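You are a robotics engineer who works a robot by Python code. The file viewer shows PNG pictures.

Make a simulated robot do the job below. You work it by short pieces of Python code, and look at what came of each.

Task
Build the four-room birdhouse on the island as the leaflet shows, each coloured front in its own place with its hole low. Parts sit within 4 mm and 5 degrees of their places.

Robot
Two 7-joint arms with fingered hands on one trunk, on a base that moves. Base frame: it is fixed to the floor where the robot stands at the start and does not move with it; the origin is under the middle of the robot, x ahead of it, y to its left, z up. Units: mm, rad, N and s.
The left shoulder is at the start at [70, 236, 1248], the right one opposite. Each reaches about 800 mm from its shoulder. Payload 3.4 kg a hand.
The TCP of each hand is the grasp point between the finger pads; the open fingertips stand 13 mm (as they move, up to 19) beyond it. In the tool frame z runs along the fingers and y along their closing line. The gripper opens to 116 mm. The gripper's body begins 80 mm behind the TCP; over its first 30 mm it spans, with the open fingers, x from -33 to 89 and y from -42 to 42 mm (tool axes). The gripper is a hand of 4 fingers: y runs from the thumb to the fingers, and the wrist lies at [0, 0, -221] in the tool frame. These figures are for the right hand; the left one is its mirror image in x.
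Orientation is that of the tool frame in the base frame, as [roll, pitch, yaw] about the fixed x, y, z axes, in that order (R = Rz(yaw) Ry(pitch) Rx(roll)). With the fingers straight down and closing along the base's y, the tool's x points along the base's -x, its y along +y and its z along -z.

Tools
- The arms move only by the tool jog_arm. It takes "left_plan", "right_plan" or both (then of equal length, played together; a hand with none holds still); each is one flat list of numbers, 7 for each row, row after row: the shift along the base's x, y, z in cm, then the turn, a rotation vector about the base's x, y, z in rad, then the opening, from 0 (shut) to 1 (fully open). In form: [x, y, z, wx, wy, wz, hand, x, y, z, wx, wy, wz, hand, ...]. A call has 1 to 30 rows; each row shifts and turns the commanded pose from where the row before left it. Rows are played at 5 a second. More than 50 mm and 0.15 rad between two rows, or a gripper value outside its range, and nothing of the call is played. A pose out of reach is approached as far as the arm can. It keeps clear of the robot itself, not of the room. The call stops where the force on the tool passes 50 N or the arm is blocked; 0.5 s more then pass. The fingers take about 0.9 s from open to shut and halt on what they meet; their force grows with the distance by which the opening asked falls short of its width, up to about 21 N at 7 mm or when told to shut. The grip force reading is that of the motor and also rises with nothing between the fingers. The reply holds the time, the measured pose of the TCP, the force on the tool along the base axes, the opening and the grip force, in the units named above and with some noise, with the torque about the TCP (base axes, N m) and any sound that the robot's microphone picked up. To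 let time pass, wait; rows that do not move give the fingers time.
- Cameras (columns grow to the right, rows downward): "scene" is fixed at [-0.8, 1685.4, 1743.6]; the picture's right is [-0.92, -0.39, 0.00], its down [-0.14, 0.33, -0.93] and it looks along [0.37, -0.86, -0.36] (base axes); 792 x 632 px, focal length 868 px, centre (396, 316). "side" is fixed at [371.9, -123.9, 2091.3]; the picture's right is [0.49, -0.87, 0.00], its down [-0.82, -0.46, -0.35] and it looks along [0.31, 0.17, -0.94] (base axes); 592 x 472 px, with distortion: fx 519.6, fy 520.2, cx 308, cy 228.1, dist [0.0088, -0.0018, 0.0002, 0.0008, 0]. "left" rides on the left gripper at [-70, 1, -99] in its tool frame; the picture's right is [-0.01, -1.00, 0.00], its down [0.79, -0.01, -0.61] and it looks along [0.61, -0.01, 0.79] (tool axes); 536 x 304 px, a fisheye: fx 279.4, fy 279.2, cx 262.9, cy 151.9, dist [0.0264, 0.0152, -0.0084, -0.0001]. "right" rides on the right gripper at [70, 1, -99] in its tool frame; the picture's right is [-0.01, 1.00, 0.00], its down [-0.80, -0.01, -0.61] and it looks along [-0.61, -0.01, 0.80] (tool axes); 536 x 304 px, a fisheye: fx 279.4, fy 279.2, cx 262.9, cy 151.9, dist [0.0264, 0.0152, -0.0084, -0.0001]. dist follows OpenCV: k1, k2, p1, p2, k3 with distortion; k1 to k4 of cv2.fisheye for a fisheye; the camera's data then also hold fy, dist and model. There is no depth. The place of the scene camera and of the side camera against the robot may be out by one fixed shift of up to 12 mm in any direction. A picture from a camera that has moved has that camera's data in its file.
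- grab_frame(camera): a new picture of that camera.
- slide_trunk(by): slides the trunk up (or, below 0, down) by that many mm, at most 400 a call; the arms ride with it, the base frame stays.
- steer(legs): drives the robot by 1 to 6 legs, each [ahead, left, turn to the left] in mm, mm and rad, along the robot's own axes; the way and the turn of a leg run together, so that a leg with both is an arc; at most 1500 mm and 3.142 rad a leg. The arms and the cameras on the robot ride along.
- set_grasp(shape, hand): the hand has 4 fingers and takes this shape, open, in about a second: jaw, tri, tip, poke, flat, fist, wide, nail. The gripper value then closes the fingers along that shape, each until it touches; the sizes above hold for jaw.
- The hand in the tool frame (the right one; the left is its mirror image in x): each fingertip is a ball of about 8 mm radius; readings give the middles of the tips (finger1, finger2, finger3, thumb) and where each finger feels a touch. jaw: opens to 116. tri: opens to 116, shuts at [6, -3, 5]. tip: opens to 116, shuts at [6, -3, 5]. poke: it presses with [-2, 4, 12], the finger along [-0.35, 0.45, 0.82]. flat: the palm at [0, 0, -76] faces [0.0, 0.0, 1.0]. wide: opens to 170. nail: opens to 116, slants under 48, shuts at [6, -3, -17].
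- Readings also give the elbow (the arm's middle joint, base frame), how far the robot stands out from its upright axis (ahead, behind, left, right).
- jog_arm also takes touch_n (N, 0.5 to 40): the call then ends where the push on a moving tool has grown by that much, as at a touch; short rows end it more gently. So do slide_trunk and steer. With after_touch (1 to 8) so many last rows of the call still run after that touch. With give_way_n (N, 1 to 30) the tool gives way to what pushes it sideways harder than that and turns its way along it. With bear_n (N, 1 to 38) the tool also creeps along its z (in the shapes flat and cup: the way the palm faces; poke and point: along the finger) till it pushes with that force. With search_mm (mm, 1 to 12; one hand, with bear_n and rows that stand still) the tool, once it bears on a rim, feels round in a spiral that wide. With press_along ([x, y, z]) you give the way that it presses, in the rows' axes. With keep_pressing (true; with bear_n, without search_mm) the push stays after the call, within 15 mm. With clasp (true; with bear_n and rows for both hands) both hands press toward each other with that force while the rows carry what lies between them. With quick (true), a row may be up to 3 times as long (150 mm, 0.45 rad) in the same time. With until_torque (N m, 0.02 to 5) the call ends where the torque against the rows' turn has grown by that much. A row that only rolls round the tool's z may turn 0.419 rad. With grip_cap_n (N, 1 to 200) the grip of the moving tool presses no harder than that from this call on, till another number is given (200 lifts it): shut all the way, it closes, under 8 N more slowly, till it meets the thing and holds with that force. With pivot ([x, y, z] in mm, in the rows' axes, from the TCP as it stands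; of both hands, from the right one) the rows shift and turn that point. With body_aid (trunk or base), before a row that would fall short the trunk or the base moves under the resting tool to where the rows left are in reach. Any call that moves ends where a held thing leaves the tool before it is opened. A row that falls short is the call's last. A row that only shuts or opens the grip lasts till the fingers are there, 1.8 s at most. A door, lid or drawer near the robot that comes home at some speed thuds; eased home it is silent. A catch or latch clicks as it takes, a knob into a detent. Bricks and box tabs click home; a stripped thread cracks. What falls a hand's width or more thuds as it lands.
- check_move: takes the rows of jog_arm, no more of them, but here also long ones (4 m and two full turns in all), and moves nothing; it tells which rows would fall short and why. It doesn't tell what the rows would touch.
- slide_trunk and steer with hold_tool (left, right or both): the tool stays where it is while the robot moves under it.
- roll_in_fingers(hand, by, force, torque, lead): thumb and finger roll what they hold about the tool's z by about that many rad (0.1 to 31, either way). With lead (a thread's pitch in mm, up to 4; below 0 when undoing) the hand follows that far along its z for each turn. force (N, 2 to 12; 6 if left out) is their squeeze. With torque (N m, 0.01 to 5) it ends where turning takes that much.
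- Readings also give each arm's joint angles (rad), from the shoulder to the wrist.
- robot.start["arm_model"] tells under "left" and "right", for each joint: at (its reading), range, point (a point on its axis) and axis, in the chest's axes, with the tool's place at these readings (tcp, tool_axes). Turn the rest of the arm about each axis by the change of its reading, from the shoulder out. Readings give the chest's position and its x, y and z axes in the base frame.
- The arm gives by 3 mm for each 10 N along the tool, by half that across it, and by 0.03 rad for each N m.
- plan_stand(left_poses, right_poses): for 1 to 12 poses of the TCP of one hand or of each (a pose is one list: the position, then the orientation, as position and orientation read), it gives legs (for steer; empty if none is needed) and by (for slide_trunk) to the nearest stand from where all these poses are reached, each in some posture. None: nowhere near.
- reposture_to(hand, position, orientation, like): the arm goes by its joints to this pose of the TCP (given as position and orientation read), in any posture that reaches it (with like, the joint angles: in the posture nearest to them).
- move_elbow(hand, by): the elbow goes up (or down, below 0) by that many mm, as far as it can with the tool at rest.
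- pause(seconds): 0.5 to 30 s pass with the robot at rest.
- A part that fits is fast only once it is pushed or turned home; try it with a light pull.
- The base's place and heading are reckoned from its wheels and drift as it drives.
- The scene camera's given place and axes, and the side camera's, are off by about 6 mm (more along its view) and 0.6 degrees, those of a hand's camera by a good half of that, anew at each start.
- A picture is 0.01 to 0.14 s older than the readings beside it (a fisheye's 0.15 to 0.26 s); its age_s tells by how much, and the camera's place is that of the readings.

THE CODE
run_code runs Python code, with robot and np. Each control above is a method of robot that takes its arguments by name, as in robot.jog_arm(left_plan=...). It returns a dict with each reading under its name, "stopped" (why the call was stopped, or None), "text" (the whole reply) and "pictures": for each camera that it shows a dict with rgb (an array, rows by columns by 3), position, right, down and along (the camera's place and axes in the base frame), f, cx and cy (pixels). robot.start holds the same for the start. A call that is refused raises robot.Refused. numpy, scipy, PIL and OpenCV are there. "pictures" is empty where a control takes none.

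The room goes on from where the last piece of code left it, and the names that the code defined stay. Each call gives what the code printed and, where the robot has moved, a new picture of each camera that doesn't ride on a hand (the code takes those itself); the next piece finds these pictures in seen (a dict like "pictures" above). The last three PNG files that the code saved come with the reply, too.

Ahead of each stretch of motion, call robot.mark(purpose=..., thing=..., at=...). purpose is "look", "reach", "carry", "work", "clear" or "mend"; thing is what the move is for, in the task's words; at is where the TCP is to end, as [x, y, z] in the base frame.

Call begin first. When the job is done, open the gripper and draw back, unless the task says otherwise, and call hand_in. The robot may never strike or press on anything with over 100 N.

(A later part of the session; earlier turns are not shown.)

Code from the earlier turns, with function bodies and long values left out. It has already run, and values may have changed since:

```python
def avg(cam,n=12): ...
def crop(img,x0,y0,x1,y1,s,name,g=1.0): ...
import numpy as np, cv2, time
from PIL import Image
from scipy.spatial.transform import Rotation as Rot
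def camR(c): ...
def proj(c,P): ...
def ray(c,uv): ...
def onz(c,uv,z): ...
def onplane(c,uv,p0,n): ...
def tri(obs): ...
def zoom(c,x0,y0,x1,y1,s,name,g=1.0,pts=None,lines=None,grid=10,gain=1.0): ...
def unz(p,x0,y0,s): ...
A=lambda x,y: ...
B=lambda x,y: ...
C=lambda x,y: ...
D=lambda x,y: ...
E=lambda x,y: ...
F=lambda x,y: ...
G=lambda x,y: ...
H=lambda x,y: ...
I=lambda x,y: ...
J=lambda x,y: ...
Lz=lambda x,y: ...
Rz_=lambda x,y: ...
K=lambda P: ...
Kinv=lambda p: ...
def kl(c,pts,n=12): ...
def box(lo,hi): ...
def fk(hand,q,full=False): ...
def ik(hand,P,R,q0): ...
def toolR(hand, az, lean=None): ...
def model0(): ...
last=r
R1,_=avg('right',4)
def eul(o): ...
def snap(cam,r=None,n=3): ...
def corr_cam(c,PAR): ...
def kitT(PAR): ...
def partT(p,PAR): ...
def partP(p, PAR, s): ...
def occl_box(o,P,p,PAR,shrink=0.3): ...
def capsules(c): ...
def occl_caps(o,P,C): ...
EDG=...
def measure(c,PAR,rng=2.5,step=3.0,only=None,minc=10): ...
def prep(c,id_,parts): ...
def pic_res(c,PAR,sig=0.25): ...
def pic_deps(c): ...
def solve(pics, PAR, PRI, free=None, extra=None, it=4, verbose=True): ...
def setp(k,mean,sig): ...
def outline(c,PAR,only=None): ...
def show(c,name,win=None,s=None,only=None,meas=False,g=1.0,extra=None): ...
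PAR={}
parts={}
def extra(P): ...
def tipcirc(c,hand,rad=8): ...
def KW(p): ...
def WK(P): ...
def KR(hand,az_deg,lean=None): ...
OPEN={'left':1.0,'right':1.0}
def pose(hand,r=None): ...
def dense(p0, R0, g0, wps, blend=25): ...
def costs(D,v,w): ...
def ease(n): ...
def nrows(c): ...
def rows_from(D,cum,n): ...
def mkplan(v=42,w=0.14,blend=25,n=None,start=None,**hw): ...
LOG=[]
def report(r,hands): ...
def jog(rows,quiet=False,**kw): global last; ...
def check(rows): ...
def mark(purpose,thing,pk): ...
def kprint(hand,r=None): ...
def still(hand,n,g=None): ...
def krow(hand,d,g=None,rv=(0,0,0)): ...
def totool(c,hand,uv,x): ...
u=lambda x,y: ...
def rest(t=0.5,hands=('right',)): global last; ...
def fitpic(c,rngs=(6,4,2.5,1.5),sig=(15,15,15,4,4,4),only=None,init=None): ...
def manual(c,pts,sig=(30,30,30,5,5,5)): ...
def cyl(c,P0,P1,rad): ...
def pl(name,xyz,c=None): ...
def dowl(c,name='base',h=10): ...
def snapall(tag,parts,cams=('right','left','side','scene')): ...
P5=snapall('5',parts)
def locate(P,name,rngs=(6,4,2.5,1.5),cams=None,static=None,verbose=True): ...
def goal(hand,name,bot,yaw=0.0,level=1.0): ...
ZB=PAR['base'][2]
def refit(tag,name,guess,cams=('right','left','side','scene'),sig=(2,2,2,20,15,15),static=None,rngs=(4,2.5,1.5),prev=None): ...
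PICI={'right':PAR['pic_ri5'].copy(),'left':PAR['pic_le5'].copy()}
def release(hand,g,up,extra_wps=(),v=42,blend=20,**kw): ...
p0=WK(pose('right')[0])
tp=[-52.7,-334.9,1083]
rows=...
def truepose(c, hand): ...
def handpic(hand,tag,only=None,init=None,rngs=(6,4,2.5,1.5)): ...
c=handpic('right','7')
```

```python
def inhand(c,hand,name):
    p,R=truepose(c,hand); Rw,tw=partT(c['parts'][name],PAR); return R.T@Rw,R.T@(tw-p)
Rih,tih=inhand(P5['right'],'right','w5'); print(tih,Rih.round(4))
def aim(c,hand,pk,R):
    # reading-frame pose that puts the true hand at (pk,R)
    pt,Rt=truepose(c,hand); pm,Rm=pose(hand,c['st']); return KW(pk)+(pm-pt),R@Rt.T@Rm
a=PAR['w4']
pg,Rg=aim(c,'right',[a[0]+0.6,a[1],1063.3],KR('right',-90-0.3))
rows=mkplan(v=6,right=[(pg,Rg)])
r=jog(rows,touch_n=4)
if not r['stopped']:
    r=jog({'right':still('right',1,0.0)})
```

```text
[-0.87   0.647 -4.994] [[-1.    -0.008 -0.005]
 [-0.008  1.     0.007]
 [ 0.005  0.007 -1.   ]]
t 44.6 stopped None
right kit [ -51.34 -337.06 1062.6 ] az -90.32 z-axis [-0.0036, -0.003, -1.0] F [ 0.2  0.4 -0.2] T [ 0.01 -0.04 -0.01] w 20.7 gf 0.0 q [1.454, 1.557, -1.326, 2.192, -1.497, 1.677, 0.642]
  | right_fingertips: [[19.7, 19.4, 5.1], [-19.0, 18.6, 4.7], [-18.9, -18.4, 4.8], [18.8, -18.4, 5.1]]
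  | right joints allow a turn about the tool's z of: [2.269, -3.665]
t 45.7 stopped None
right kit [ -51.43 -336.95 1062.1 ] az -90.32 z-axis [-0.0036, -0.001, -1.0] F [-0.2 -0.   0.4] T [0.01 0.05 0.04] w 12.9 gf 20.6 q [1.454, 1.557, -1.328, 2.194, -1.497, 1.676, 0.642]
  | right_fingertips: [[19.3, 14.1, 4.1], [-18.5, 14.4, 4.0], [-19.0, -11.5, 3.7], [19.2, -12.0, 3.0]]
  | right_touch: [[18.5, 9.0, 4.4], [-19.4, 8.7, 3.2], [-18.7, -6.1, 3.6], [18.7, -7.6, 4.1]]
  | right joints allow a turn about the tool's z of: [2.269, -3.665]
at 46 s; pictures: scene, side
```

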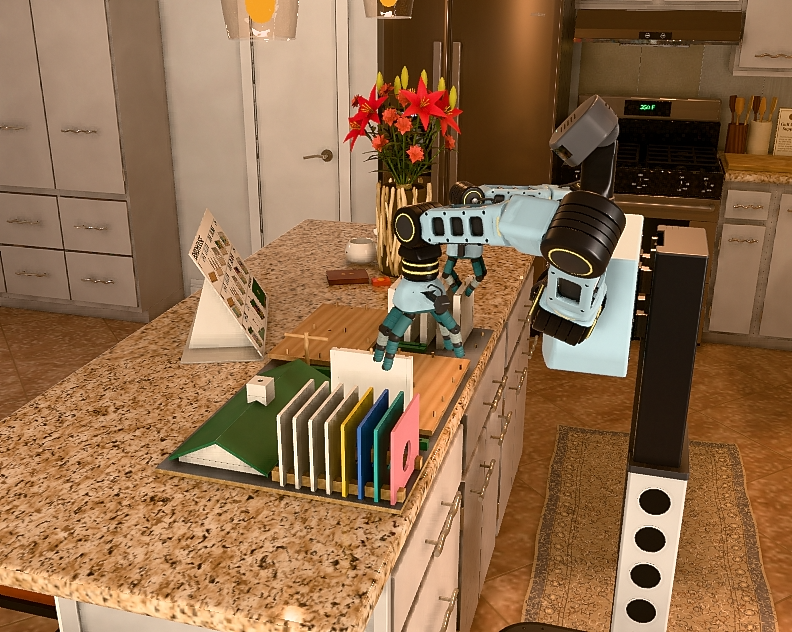

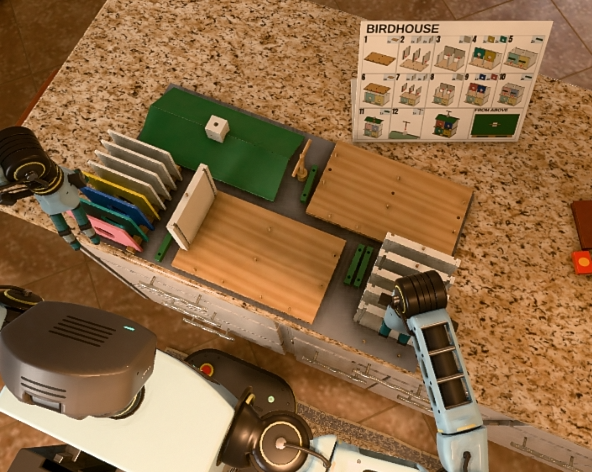

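```python
p0=WK(pose('right')[0])
rows=mkplan(v=38,blend=[22,50,16],right=[(KW([p0[0]-0.5,p0[1],1120]),KR('right',-90)),(KW([-60,-215,1124]),KR('right',-90)),(KW([20.5,-1.5,1124]),KR('right',-180+0.4)),(KW([20.5,-1.5,1098]),None)])
mark('carry','middle wall',[20.5,-1,1082])
r=jog(rows); rest()
parts['w4']=dict(parts['w4'],yaw0=0)
PICI['right']=np.array([-1,0,0,0.5,-1,-1.])
def refit(tag,name,guess,cams=('right','left','side','scene'),sig=(3,3,3,30,20,20),static=None,rngs=(6,4,2.5,1.5),hand='right',ih=None):
    key=name+'_'+tag; setp(key,guess,sig); parts[name]=dict(parts[name],pose=key)
    P=snapall(tag,parts,cams)
    for cam in cams:
        if cam in('left','right'):
            st=static or [n for n in parts if n!=name]
            fitpic(P[cam],rngs=(6,4,2.5,1.5),sig=(10,10,10,4,4,4),only=st,init=PICI.get(cam)); PICI[cam]=PAR['pic_'+P[cam]['id']].copy()
    if ih is not None:
        p,R=truepose(P[hand],hand); Rw=R@ih[0]; tw=R@ih[1]+p; Rl=kitT(PAR)[0].T@Rw@Rot.from_euler('z',-parts[name].get('yaw0',0)).as_matrix(); rv=Rot.from_matrix(Rl).as_rotvec()*1e3
        setp(key,np.r_[WK(tw),rv[2],rv[0],rv[1]],sig); print('guess',PAR[key])
    locate(P,name,rngs=rngs)
    return P
def showall(P,name,wins=None):
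    ims=[]
    for cam,c in P.items():
        if cam in('left','right'): show(c,('a' if cam=='right' else 'b')+'.png',meas=False)
        else:
            cc=corr_cam(c,PAR); m=proj(cc,partP(c['parts'][name],PAR,[0,0,-0.5]))[0]; ims.append(show(c,None,(int(m[0]-60),int(m[1]-60),int(m[0]+60),int(m[1]+60)),6,only=[name,'base']))
    if ims: Image.fromarray(np.hstack(ims)).save('c.png')
P8=refit('8','w4',[20,0,1103,0,0,0],ih=(Rih,tih+[-1,0.3,1]))
showall(P8,'w4')
```

```text
t 50.6 stopped None
right kit [  20.38    0.59 1098.1 ] az -179.65 z-axis [0.004, -0.0006, -1.0] F [ 0.  -0.5 -0.6] T [-0.04 -0.01 -0.01] w 12.9 gf 21.3 q [1.705, 0.36, -1.499, 1.689, -1.436, 1.67, 2.904]
  | right_fingertips: [[19.3, 14.1, 4.1], [-18.7, 12.8, 3.2], [-19.0, -11.5, 3.7], [17.3, -11.8, 3.5]]
  | right_touch: [[18.9, 9.5, 4.0], [-19.5, 8.6, 3.5], [-19.0, -7.2, 3.7], [17.8, -7.3, 4.3]]
  | right joints allow a turn about the tool's z of: [0.0, -5.76]
t 51.1 stopped None
right kit [  20.45    0.38 1098.1 ] az -179.65 z-axis [0.004, -0.0006, -1.0] F [-0.5 -0.1 -1.3] T [ 0.    0.01 -0.01] w 12.9 gf 21.1 q [1.705, 0.36, -1.499, 1.691, -1.436, 1.67, 2.904]
  | right_fingertips: [[19.3, 14.1, 4.1], [-18.7, 12.8, 3.2], [-19.0, -11.5, 3.7], [17.3, -11.8, 3.5]]
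  | right_touch: [[18.5, 9.4, 4.2], [-19.4, 9.2, 4.0], [-19.3, -7.1, 4.2], [18.1, -7.1, 3.5]]
res [('ri8', 585, 0.16)]
ri8 [-1.71  1.25 -1.74  1.18 -0.94 -1.02] [0.92 0.66 0.28 0.28 0.22 0.08]
res [('le8', 836, 0.21)]
le8 [-10.36   9.98   0.87  -5.65  -0.95  -0.25] [0.53 0.67 0.51 0.21 0.18 0.11]
guess [  21.1      2.674 1102.456   -0.185   -7.821   -0.448]
res [('ri8', 641, 0.15), ('le8', 870, 0.21), ('si8', 39, 0.25), ('sc8', 27, 0.22)]
w4 [  19.14    0.91 1102.73    6.22   -8.24   -6.47] sd [0.22 0.16 0.14 0.96 2.16 2.27] bottom centre [ 20.05  -0.25 962.73] [('right', 56), ('left', 34), ('side', 39), ('scene', 27)]
at 51 s; pictures: scene, side, a.png, b.png, c.png
```

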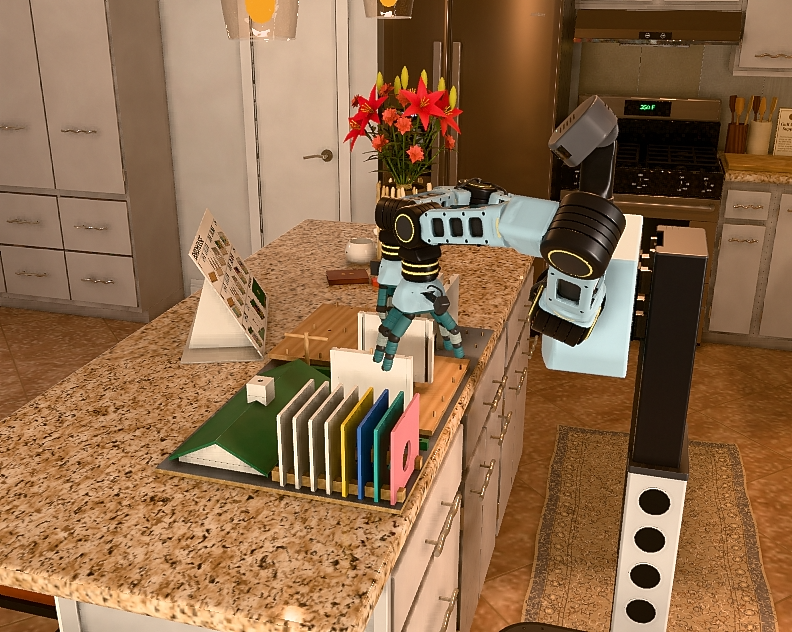

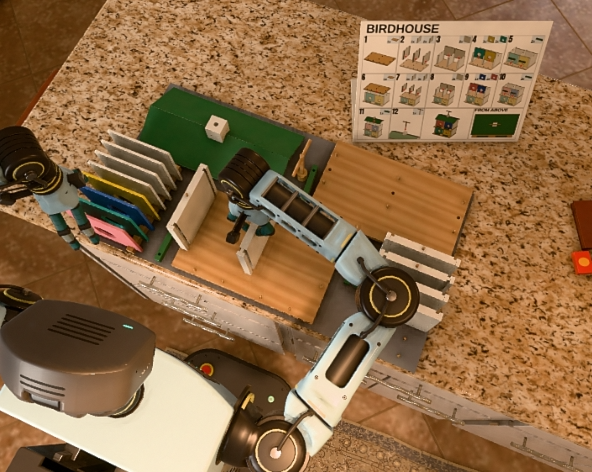

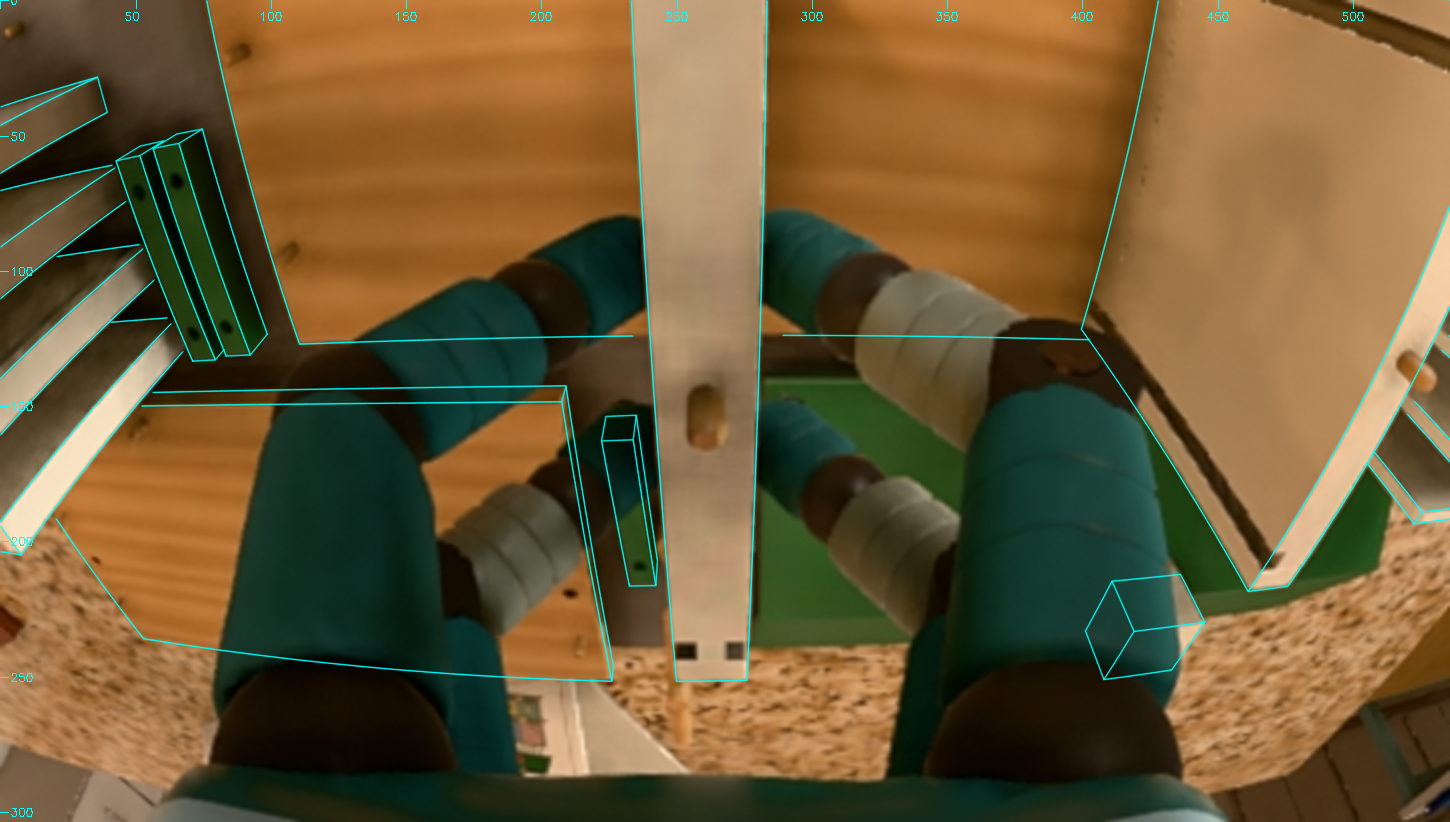

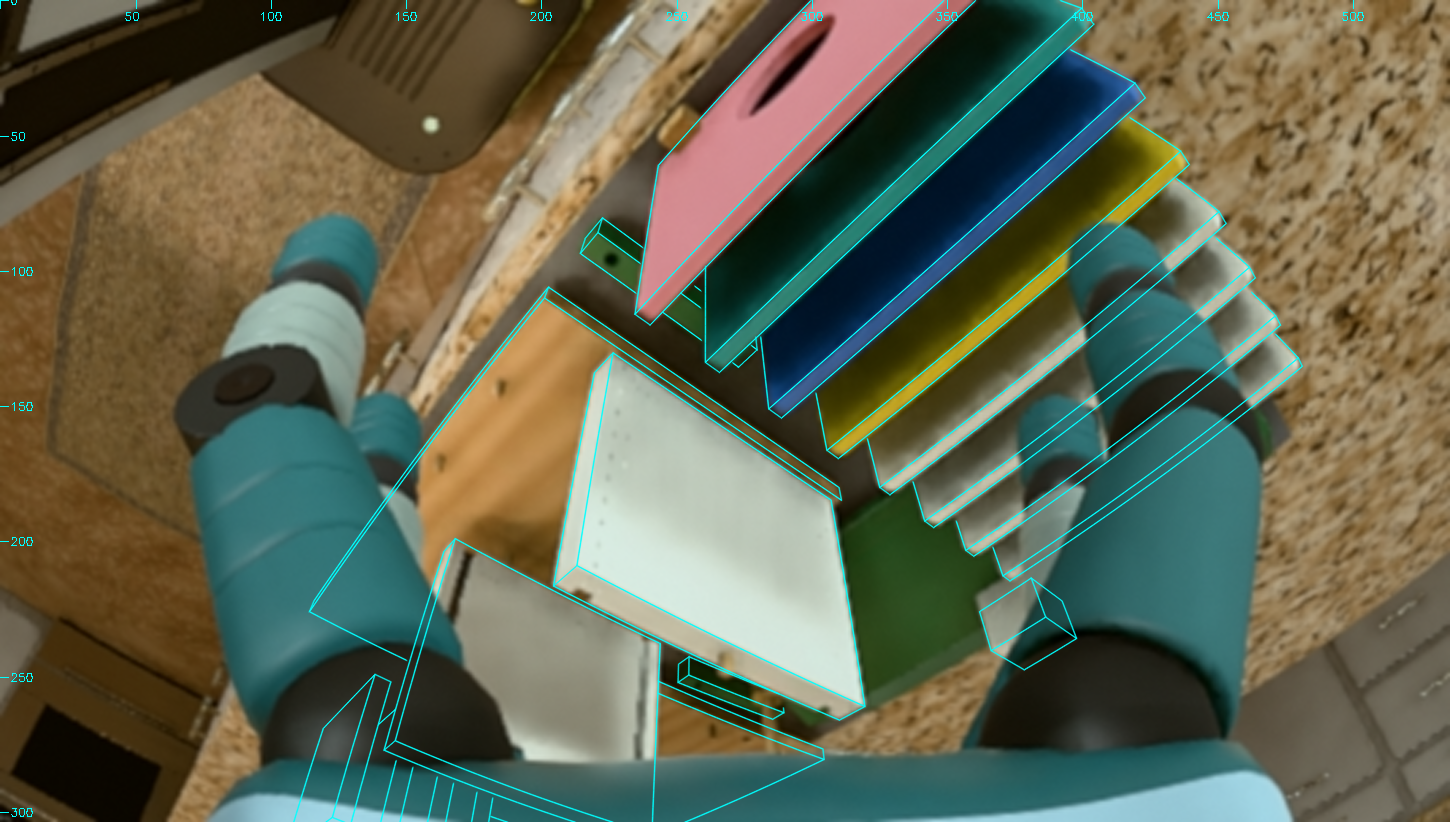

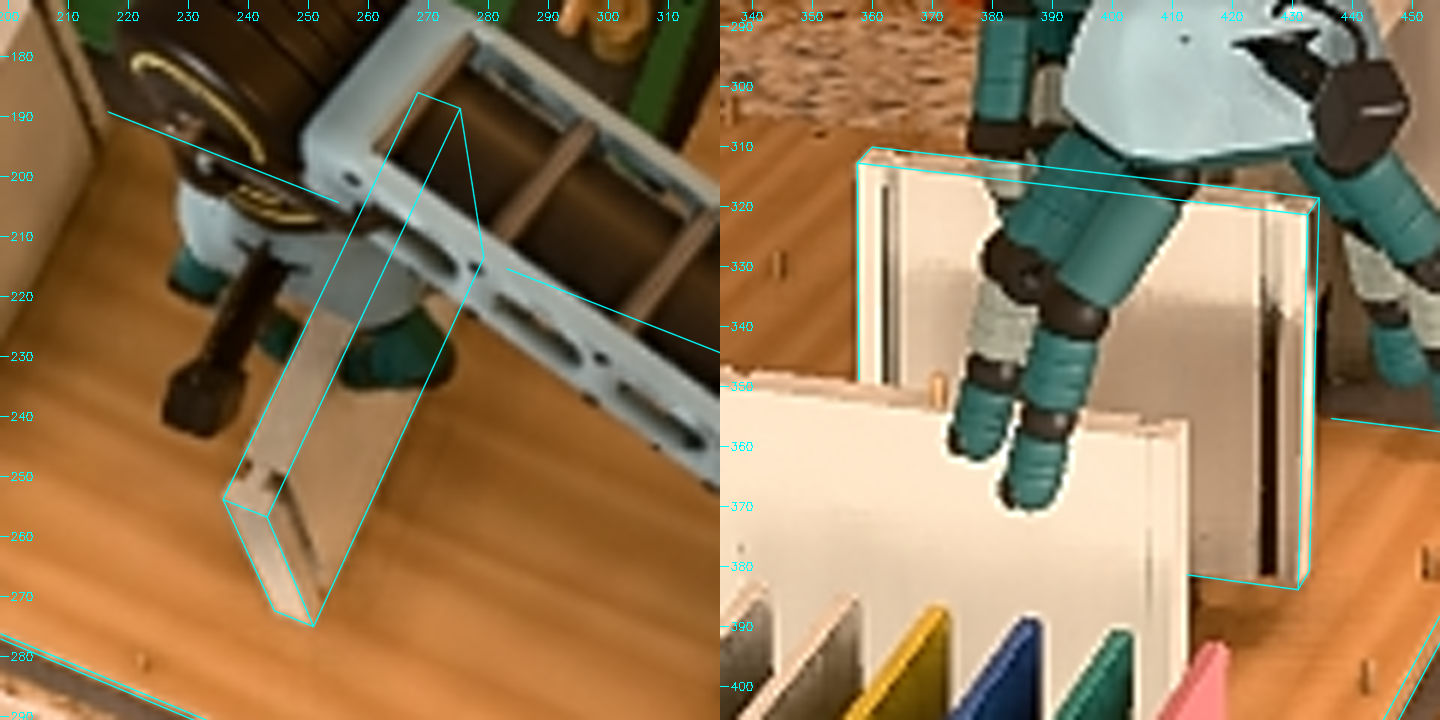

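```python
def lower(hand,name,bot,start=13,over=4,touch=4,level=1.0,step=2.0,yaw=0.0):
    p=parts[name]; R,t=partT(p,PAR); zb0=WK(R@[0,0,-PAR[p['dim']][2]]+t)[2]; z0=WK(pose(hand)[0])[2]
    pg,Rg=goal(hand,name,np.array(bot)+[0,0,start],level=level,yaw=yaw)
    rows=mkplan(v=2.5,**{hand:[(pg,Rg)]})[hand]; n=int(np.ceil((start+over)/step))
    rows=np.vstack([rows,[krow(hand,[0,0,-(start+over)/n])]*n])
    r=jog({hand:rows},touch_n=touch); h=zb0+WK(pose(hand)[0])[2]-z0-bot[2]
    print('foot above seat',round(h,2),'hand vs aim',(WK(pose(hand)[0])-WK(pg))[:2].round(2)); return h
h=lower('right','w4',[20,0,ZB],level=0.5)
```

```text
t 54.0 stopped stopped in row 11 (right hand): the force on the tool changed by as much as was asked; the commanded pose now lies on the row's line, as far along as the tool got
right kit [  19.33   -1.5  1081.6 ] az 179.84 z-axis [0.002, -0.0006, -1.0] F [1.6 0.3 0.4] T [-0.03 -0.01 -0.02] w 12.7 gf 20.8 q [1.682, 0.361, -1.52, 1.702, -1.461, 1.646, 2.918]
  | right_fingertips: [[18.7, 12.7, 4.0], [-18.7, 12.8, 3.2], [-19.0, -11.5, 3.7], [17.3, -11.8, 3.5]]
  | right_touch: [[18.4, 8.6, 3.4], [-19.1, 7.5, 3.7], [-18.7, -8.0, 3.9], [17.4, -7.2, 3.7]]
  | right joints allow a turn about the tool's z of: [0.0, -5.76]
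  | stopped in row 11 (right hand): the force on the tool changed by as much as was asked; the commanded pose now lies on the row's line, as far along as the tool got
foot above seat -0.6 hand vs aim [-1.51 -1.57]
at 54 s; pictures: scene, side
```

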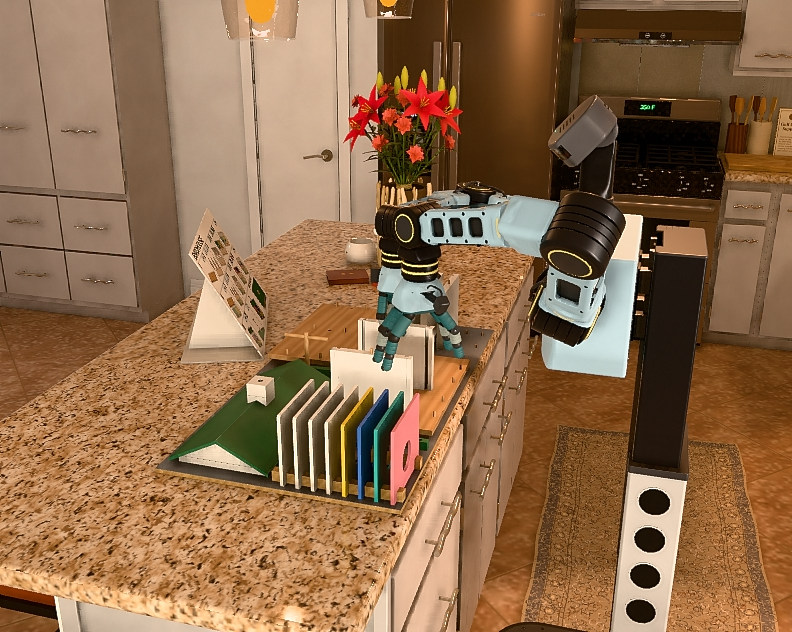

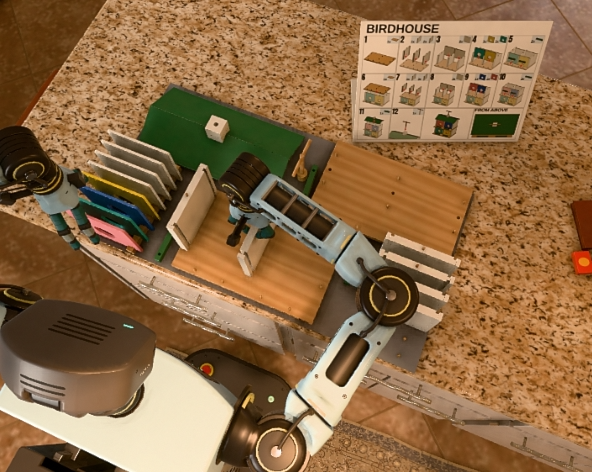

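```python
src5=r'''
def boxdist(P,p):
    R,t=partT(p,PAR); d=PAR[p['dim']]; x=(P-t)@R-np.array([0,0,-d[2]/2]); q=np.abs(x)-np.array(d)/2
    return np.linalg.norm(np.maximum(q,0),axis=-1)+np.minimum(q.max(-1),0)
def boxpts(d,n=9):
    out=[]
    for a,b in EDG:
        a,b=np.array(a),np.array(b); out.append((a+(b-a)*np.linspace(0,1,n)[:,None])*np.array([d[0]/2,d[1]/2,d[2]]))
    return np.vstack(out)
def handspheres(hand,w):
    S=[]; yt=w/2+8; f=np.clip((yt-19.5)/46.5,-0.3,1)
    j=[(yt,5,8),(yt+9-f*8,-12,8.5),(45+f*12,-35-f*3,11),(28,-75,12)]
    for sx in(-19,19):
        for sy in(-1,1):
            for a,b in zip(j[:-1],j[1:]):
                for t in np.linspace(0,1,5): x=np.array(a)+(np.array(b)-a)*t; S.append([sx,sy*x[0],x[1],x[2]])
    m=1 if hand=='right' else -1
    for z in(-92,-110,-130):
        for x in(-21,0,21):
            for y in(-30,0,30): S.append([x,y,z,13])
    S+=[[m*78,0,-108,17],[m*50,0,-112,10],[-m*42,0,-115,16],[0,0,-165,36],[0,0,-221,50]]
    return np.array(S,float)
def clearance(hand,rows,held=None,ih=None,skip=(),start=None,first=0,hand_skip=()):
    p,R=start or pose(hand); res={}
    pts=None if held is None else boxpts(PAR[parts[held]['dim']],17)@ih[0].T+ih[1]
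    for i,row in enumerate(rows):
        for k in range(3):
            p=p+row[:3]*10/3; R=Rot.from_rotvec(row[3:6]/3).as_matrix()@R
            if i<first: continue
            S=handspheres(hand,row[6]*116); Sw=S[:,:3]@R.T+p
            for n,q in parts.items():
                if n==held or n in skip: continue
                if n not in hand_skip:
                    d=(boxdist(Sw,q)-S[:,3]).min()
                    if d<res.get('hand-'+n,(99,))[0]: res['hand-'+n]=(round(d,1),i)
                if pts is not None:
                    d=boxdist(pts@R.T+p,q).min()
                    if d<res.get('held-'+n,(99,))[0]: res['held-'+n]=(round(d,1),i)
    return sorted([(k,float(v[0]),v[1]) for k,v in res.items() if v[0]<25],key=lambda x:x[1])
def place(name,posevec,yaw0=None,sig=(.5,.5,.5,5,5,5)):
    key=name+'_f%d'%len(PAR); setp(key,posevec,sig); parts[name]=dict(parts[name],pose=key)
    if yaw0 is not None: parts[name]['yaw0']=yaw0
'''
open('lib5.py','w').write(src5); exec(src5)
place('w4',[20,0,ZB+140,0,0,0])
mark('clear','middle wall',[20,0,1130])
r=jog({'right':np.array([krow('right',[0,0,0],30/116)])},quiet=True)
p0=WK(pose('right')[0]); tp=[-12.2,-334.9,1083]
rows=mkplan(blend=[18,22],right=[(KW([p0[0],p0[1],1135]),None),(KW([tp[0],tp[1],1125]),KR('right',-90.3),20.5/116),(KW(tp),None)])
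print(clearance('right',rows['right'],first=2))
mark('reach','right side wall',[tp[0],tp[1],1063])
r=jog(rows); rest()
c=handpic('right','9'); show(c,'a.png')
```

```text
[('hand-w3', 6.3, 14), ('hand-w2', 8.8, 14)]
t 59.5 stopped None
right kit [ -10.79 -332.94 1081.8 ] az -90.27 z-axis [0.0006, 0.003, -1.0] F [ 0.7  0.1 -0.9] T [0.04 0.01 0.02] w 19.4 gf 0.2 q [1.517, 1.407, -1.326, 2.026, -1.494, 1.744, 0.627]
  | right_fingertips: [[18.8, 18.1, 4.8], [-19.2, 18.7, 3.8], [-19.2, -19.2, 5.5], [17.9, -17.8, 5.1]]
  | right joints allow a turn about the tool's z of: [2.269, -3.491]
t 60.0 stopped None
right kit [ -11.34 -332.48 1083.4 ] az -90.27 z-axis [0.0006, 0.003, -1.0] F [-0.1  0.1  0.4] T [-0.   -0.04  0.  ] w 19.4 gf 0.1 q [1.518, 1.407, -1.325, 2.026, -1.492, 1.745, 0.627]
  | right_fingertips: [[18.8, 18.1, 4.8], [-19.2, 18.7, 3.8], [-19.2, -19.2, 5.5], [17.9, -17.8, 5.1]]
res [('ri9', 225, 0.17)]
ri9 [ 0.55  2.5   1.42 -0.27 -0.27  0.12] [1.43 0.74 0.83 0.11 0.43 0.29]
true [ -11.39 -332.67 1083.1 ] az -90.24 [-0.002  0.003 -1.   ] offset [-0.05 -0.19 -0.3 ]
at 60 s; pictures: scene, side, a.png
```

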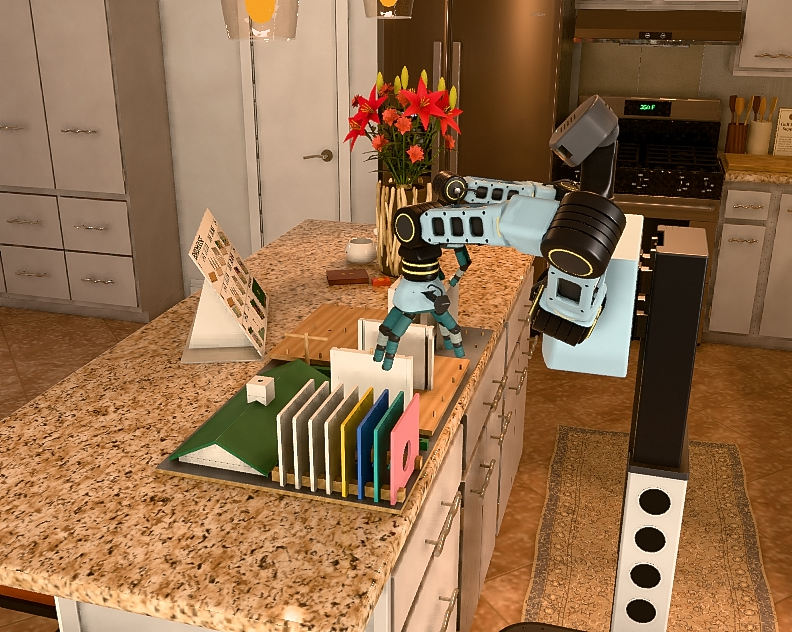

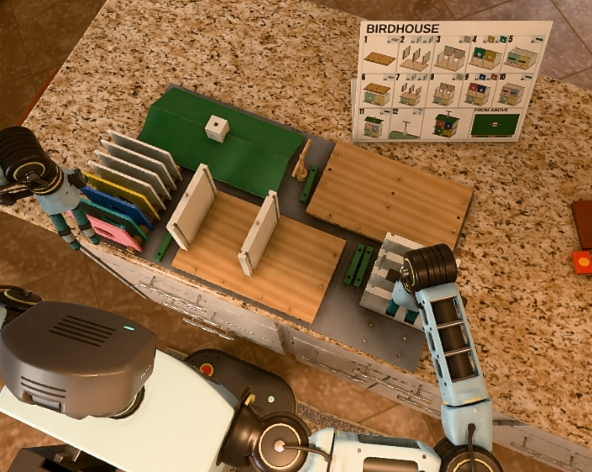

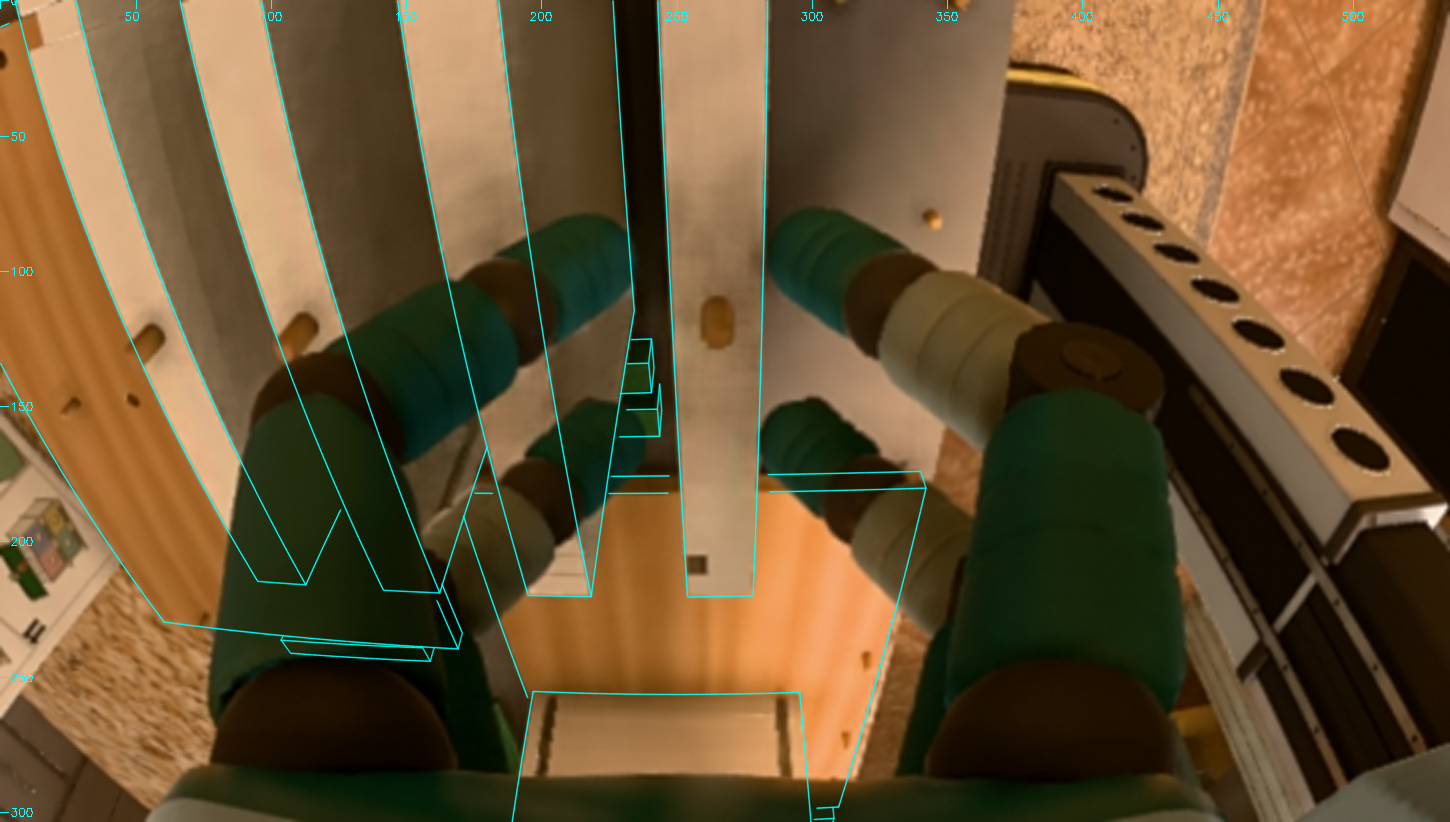

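```python
a=PAR['w3']
pg,Rg=aim(c,'right',[a[0]+0.4,a[1],1063.0],KR('right',-90-0.3))
r=jog(mkplan(v=6,right=[(pg,Rg)]),touch_n=4,quiet=True); print(r['stopped'])
if not r['stopped']:
    r=jog({'right':still('right',1,0.0)})
def ih_now(hand,name):
    p,R=pose(hand); Rw,tw=partT(parts[name],PAR); return R.T@Rw,R.T@(tw-p)
ih=ih_now('right','w3'); print(ih[1])
p0=WK(pose('right')[0])
rows=mkplan(v=38,blend=[22,40,40,16],right=[(KW([p0[0]-0.5,p0[1],1120]),KR('right',-90)),(KW([-42,-255,1124]),KR('right',-78)),(KW([-30,-180,1124]),KR('right',-35)),(KW([20,-163,1124]),KR('right',0)),(KW([20,-163,1098]),None)])
print(len(rows['right']),clearance('right',rows['right'],'w3',ih,first=1),check(rows))
```

```text
None
t 62.7 stopped None
right kit [ -11.45 -336.89 1062.5 ] az -90.10 z-axis [-0.0006, -0.005, -1.0] F [-0.3 -0.   0.3] T [-0.01  0.02  0.02] w 11.9 gf 20.8 q [1.475, 1.422, -1.349, 2.039, -1.532, 1.693, 0.618]
  | right_fingertips: [[19.6, 12.5, 4.3], [-18.5, 12.9, 4.3], [-19.4, -11.7, 3.8], [19.3, -12.1, 4.3]]
  | right_touch: [[18.6, 8.1, 4.8], [-19.4, 8.0, 5.0], [-18.9, -8.6, 3.6], [19.2, -8.1, 4.0]]
  | right joints allow a turn about the tool's z of: [2.269, -3.491]
[-1.994  1.303 -4.902]
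16 [('held-w2', -3.9, 7), ('held-base', 15.7, 15), ('hand-w2', 22.9, 1)] every row is in reach
right fingertips at the last pose, as now bent (base frame): [[700.0, -32.0, 1093.0], [663.0, -36.0, 1094.0], [660.0, -11.0, 1094.0], [698.0, -7.0, 1094.0]]
at 63 s; pictures: scene, side
```

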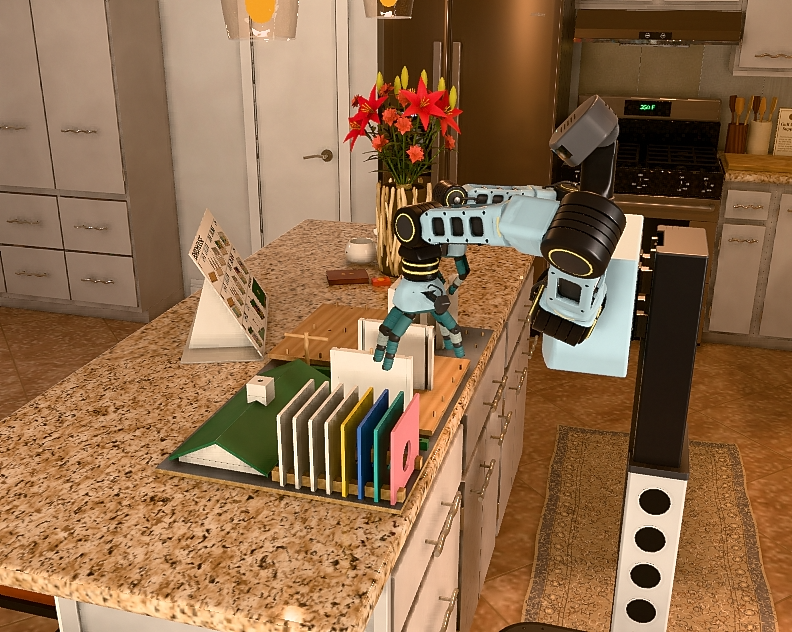

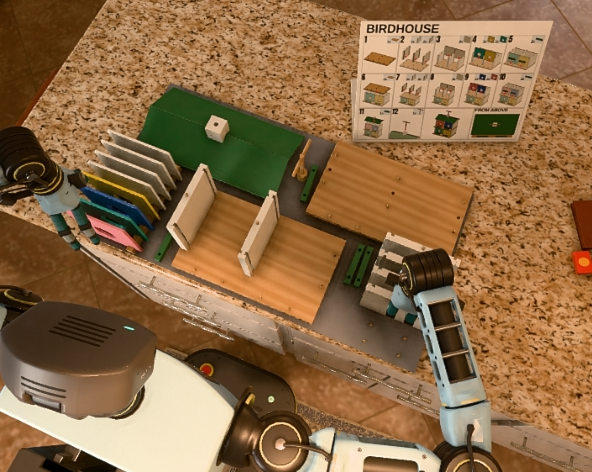

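```python
import re, ast
def parse(text):
    d={}
    for l in text.split('\n'):
        if ': ' in l:
            k,v=l.split(': ',1)
            try: d[k]=ast.literal_eval(v)
            except Exception: pass
    return d
def advance(cmd,rows,kw,text,hand):
    p,R=cmd; d=parse(text); pm,Rm=pose(hand,d); m=re.search(r'stopped in row (\d+)',text); n=int(m.group(1)) if m else len(rows)
    for row in rows[:n]: p=p+row[:3]*10; R=Rot.from_rotvec(row[3:6]).as_matrix()@R
    if m and np.linalg.norm(rows[n-1][:3])>0:
        e=rows[n-1][:3]/np.linalg.norm(rows[n-1][:3]); p=p+e*((pm-p)@e)
    if kw.get('bear_n'):
        e=Rm[:,2]; p=p+e*((pm-p)@e-np.array(d[hand+'_force'])@e/2.4)
    return p,R
CMD={'right':pose('right',R1['st']),'left':pose('left',R1['st'])}
for rows_,kw,text in LOG:
    for h in rows_:
        CMD[h]=advance(CMD[h],rows_[h],kw,text,h); pm,Rm=pose(h,parse(text))
        print(h,len(rows_[h]),kw,'meas-cmd',((pm-CMD[h][0])@kitT(PAR)[0]).round(1),(Rot.from_matrix(Rm@CMD[h][1].T).as_rotvec()@kitT(PAR)[0]*1e3).round(0))
```

```text
right 13 {} meas-cmd [-1.8  0.  -0.8] [ 5.  1. -4.]
right 4 {} meas-cmd [-1.1 -0.   0. ] [1. 2. 2.]
right 5 {'touch_n': 3} meas-cmd [0.  0.3 1.3] [-1. -3. -1.]
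right 3 {} meas-cmd [-0.5 -0.7 -0.8] [-1. -1. -1.]
right 19 {} meas-cmd [-0.1 -0.5 -0.7] [ 0. -6. -1.]
left 19 {} meas-cmd [-0.7 -1.   1.4] [1. 2. 0.]
right 11 {'touch_n': 4} meas-cmd [-1.5 -0.5  0. ] [ 1. -5.  1.]
right 8 {'bear_n': 15} meas-cmd [-1.5 -1.4  5.6] [ 3. -5.  1.]
right 7 {'touch_n': 8} meas-cmd [-1.5 -1.4  1.9] [ 1. -5.  1.]
right 6 {} meas-cmd [-1.1 -1.1  1. ] [ 0. -1. -0.]
right 11 {'touch_n': 4} meas-cmd [-1.5 -0.   0. ] [-1. -1.  2.]
right 10 {'bear_n': 26} meas-cmd [-1.9 -0.3 10.3] [ 2. -7.  2.]
right 6 {} meas-cmd [-0.1  0.6  0.8] [-2. -2.  2.]
right 4 {} meas-cmd [-0.9  1.4  0.5] [-2. -5.  1.]
right 4 {} meas-cmd [-0.7  0.2  2.6] [ 0. -2. -0.]
right 4 {'touch_n': 4} meas-cmd [-2.3  2.   0. ] [ 0. -2. -0.]
right 1 {} meas-cmd [-2.7  1.8  0.2] [ 0. -2. -0.]
right 16 {} meas-cmd [-1.1 -0.2 -1.1] [-1. -0.  3.]
right 5 {'touch_n': 4} meas-cmd [-0.7 -1.9 -0.4] [-5.  5.  4.]
right 1 {} meas-cmd [-0.8 -1.8 -0.9] [-3.  5.  4.]
right 18 {} meas-cmd [-0.9  0.3 -0.8] [ 4. -1.  3.]
right 11 {'touch_n': 4} meas-cmd [-2.3 -1.4  0. ] [ 0. -2.  1.]
right 1 {} meas-cmd [-2.7 -1.3  0.1] [ 0. -2.  1.]
right 15 {} meas-cmd [-1.3  0.7 -1.1] [ 5. -1.  1.]
right 5 {'touch_n': 4} meas-cmd [-1.7  0.7  0.3] [-1.  2.  5.]
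right 1 {} meas-cmd [-1.  -1.1 -0.3] [-1.  3.  5.]
at 63 s; pictures: none, as the robot has not moved
```

```python
_jog0=jog
def jog(rows,quiet=False,**kw):
    r=_jog0(rows,quiet,**kw)
    for h in rows: CMD[h]=advance(CMD[h],np.array(rows[h]),kw,r['text'],h)
    return r
def cplan(**kw):
    return mkplan(start={h:CMD[h] for h in ('left','right')},**kw)
p0=WK(CMD['right'][0])
rows=cplan(v=38,blend=[22,40,30,16],right=[(KW([p0[0],p0[1],1120]),KR('right',-90)),(KW([-58,-245,1124]),KR('right',-82)),(KW([-50,-165,1124]),KR('right',-45)),(KW([22.5,-163,1124]),KR('right',0.3)),(KW([22.5,-163,1098.5]),None)])
cl=clearance('right',rows['right'],'w3',ih,first=1); print(len(rows['right']),cl)
assert cl[0][1]>10
mark('carry','right side wall',[22,-163,1082])
r=jog(rows); rest()
parts['w3']=dict(parts['w3'],yaw0=np.pi)
PICI['right']=np.zeros(6)
ih[1][1]=0.8
P10=refit('10','w3',[20,-163,1103,0,0,0],ih=ih)
showall(P10,'w3')
```

```text
17 [('held-base', 15.9, 16), ('held-w2', 21.4, 8), ('hand-w2', 22.9, 1)]
t 66.6 stopped None
right kit [  21.33 -164.23 1098.1 ] az 0.43 z-axis [-0.001, -0.0006, -1.0] F [-0.1  0.6 -1.5] T [ 0.03 -0.   -0.01] w 11.8 gf 20.5 q [1.566, 0.869, -1.332, 1.939, -1.489, 1.792, -0.503]
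  | right_fingertips: [[19.6, 12.5, 4.3], [-18.5, 12.9, 4.3], [-19.4, -11.7, 3.8], [19.3, -12.1, 4.3]]
  | right_touch: [[19.0, 8.2, 4.9], [-19.2, 7.3, 4.1], [-19.3, -8.3, 3.9], [18.9, -7.4, 3.9]]
  | right joints allow a turn about the tool's z of: [3.491, -2.443]
t 67.1 stopped None
right kit [  21.54 -164.16 1098.  ] az 0.32 z-axis [0.001, 0.0016, -1.0] F [-0.2 -0.1 -1.2] T [-0.01 -0.02  0.02] w 11.9 gf 21.5 q [1.564, 0.869, -1.332, 1.939, -1.491, 1.791, -0.501]
  | right_fingertips: [[19.6, 12.5, 4.3], [-18.9, 13.3, 5.2], [-19.4, -11.7, 3.8], [19.3, -12.1, 4.3]]
  | right_touch: [[18.9, 7.8, 4.5], [-19.4, 8.5, 4.8], [-18.7, -8.4, 3.7], [19.2, -7.8, 4.4]]
res [('ri10', 405, 0.2)]
ri10 [-2.1   2.25  0.08 -1.08 -1.05  0.42] [0.88 0.89 0.44 0.23 0.14 0.09]
res [('le10', 869, 0.22)]
le10 [-8.49  9.83 -0.58 -5.26 -1.21 -2.36] [0.52 0.6  0.48 0.19 0.18 0.1 ]
guess [  19.929 -164.168 1102.077    9.604    0.36     6.12 ]
res [('ri10', 467, 0.21), ('le10', 869, 0.22), ('si10', 39, 0.21), ('sc10', 15, 0.38)]
w3 [  22.55 -162.17 1103.12    9.83    5.69    5.88] sd [0.22 0.12 0.18 1.08 2.1  2.47] bottom centre [  21.72 -161.37  963.12] [('right', 62), ('left', 0), ('side', 39), ('scene', 15)]
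at 67 s; pictures: scene, side, a.png, b.png, c.png
```

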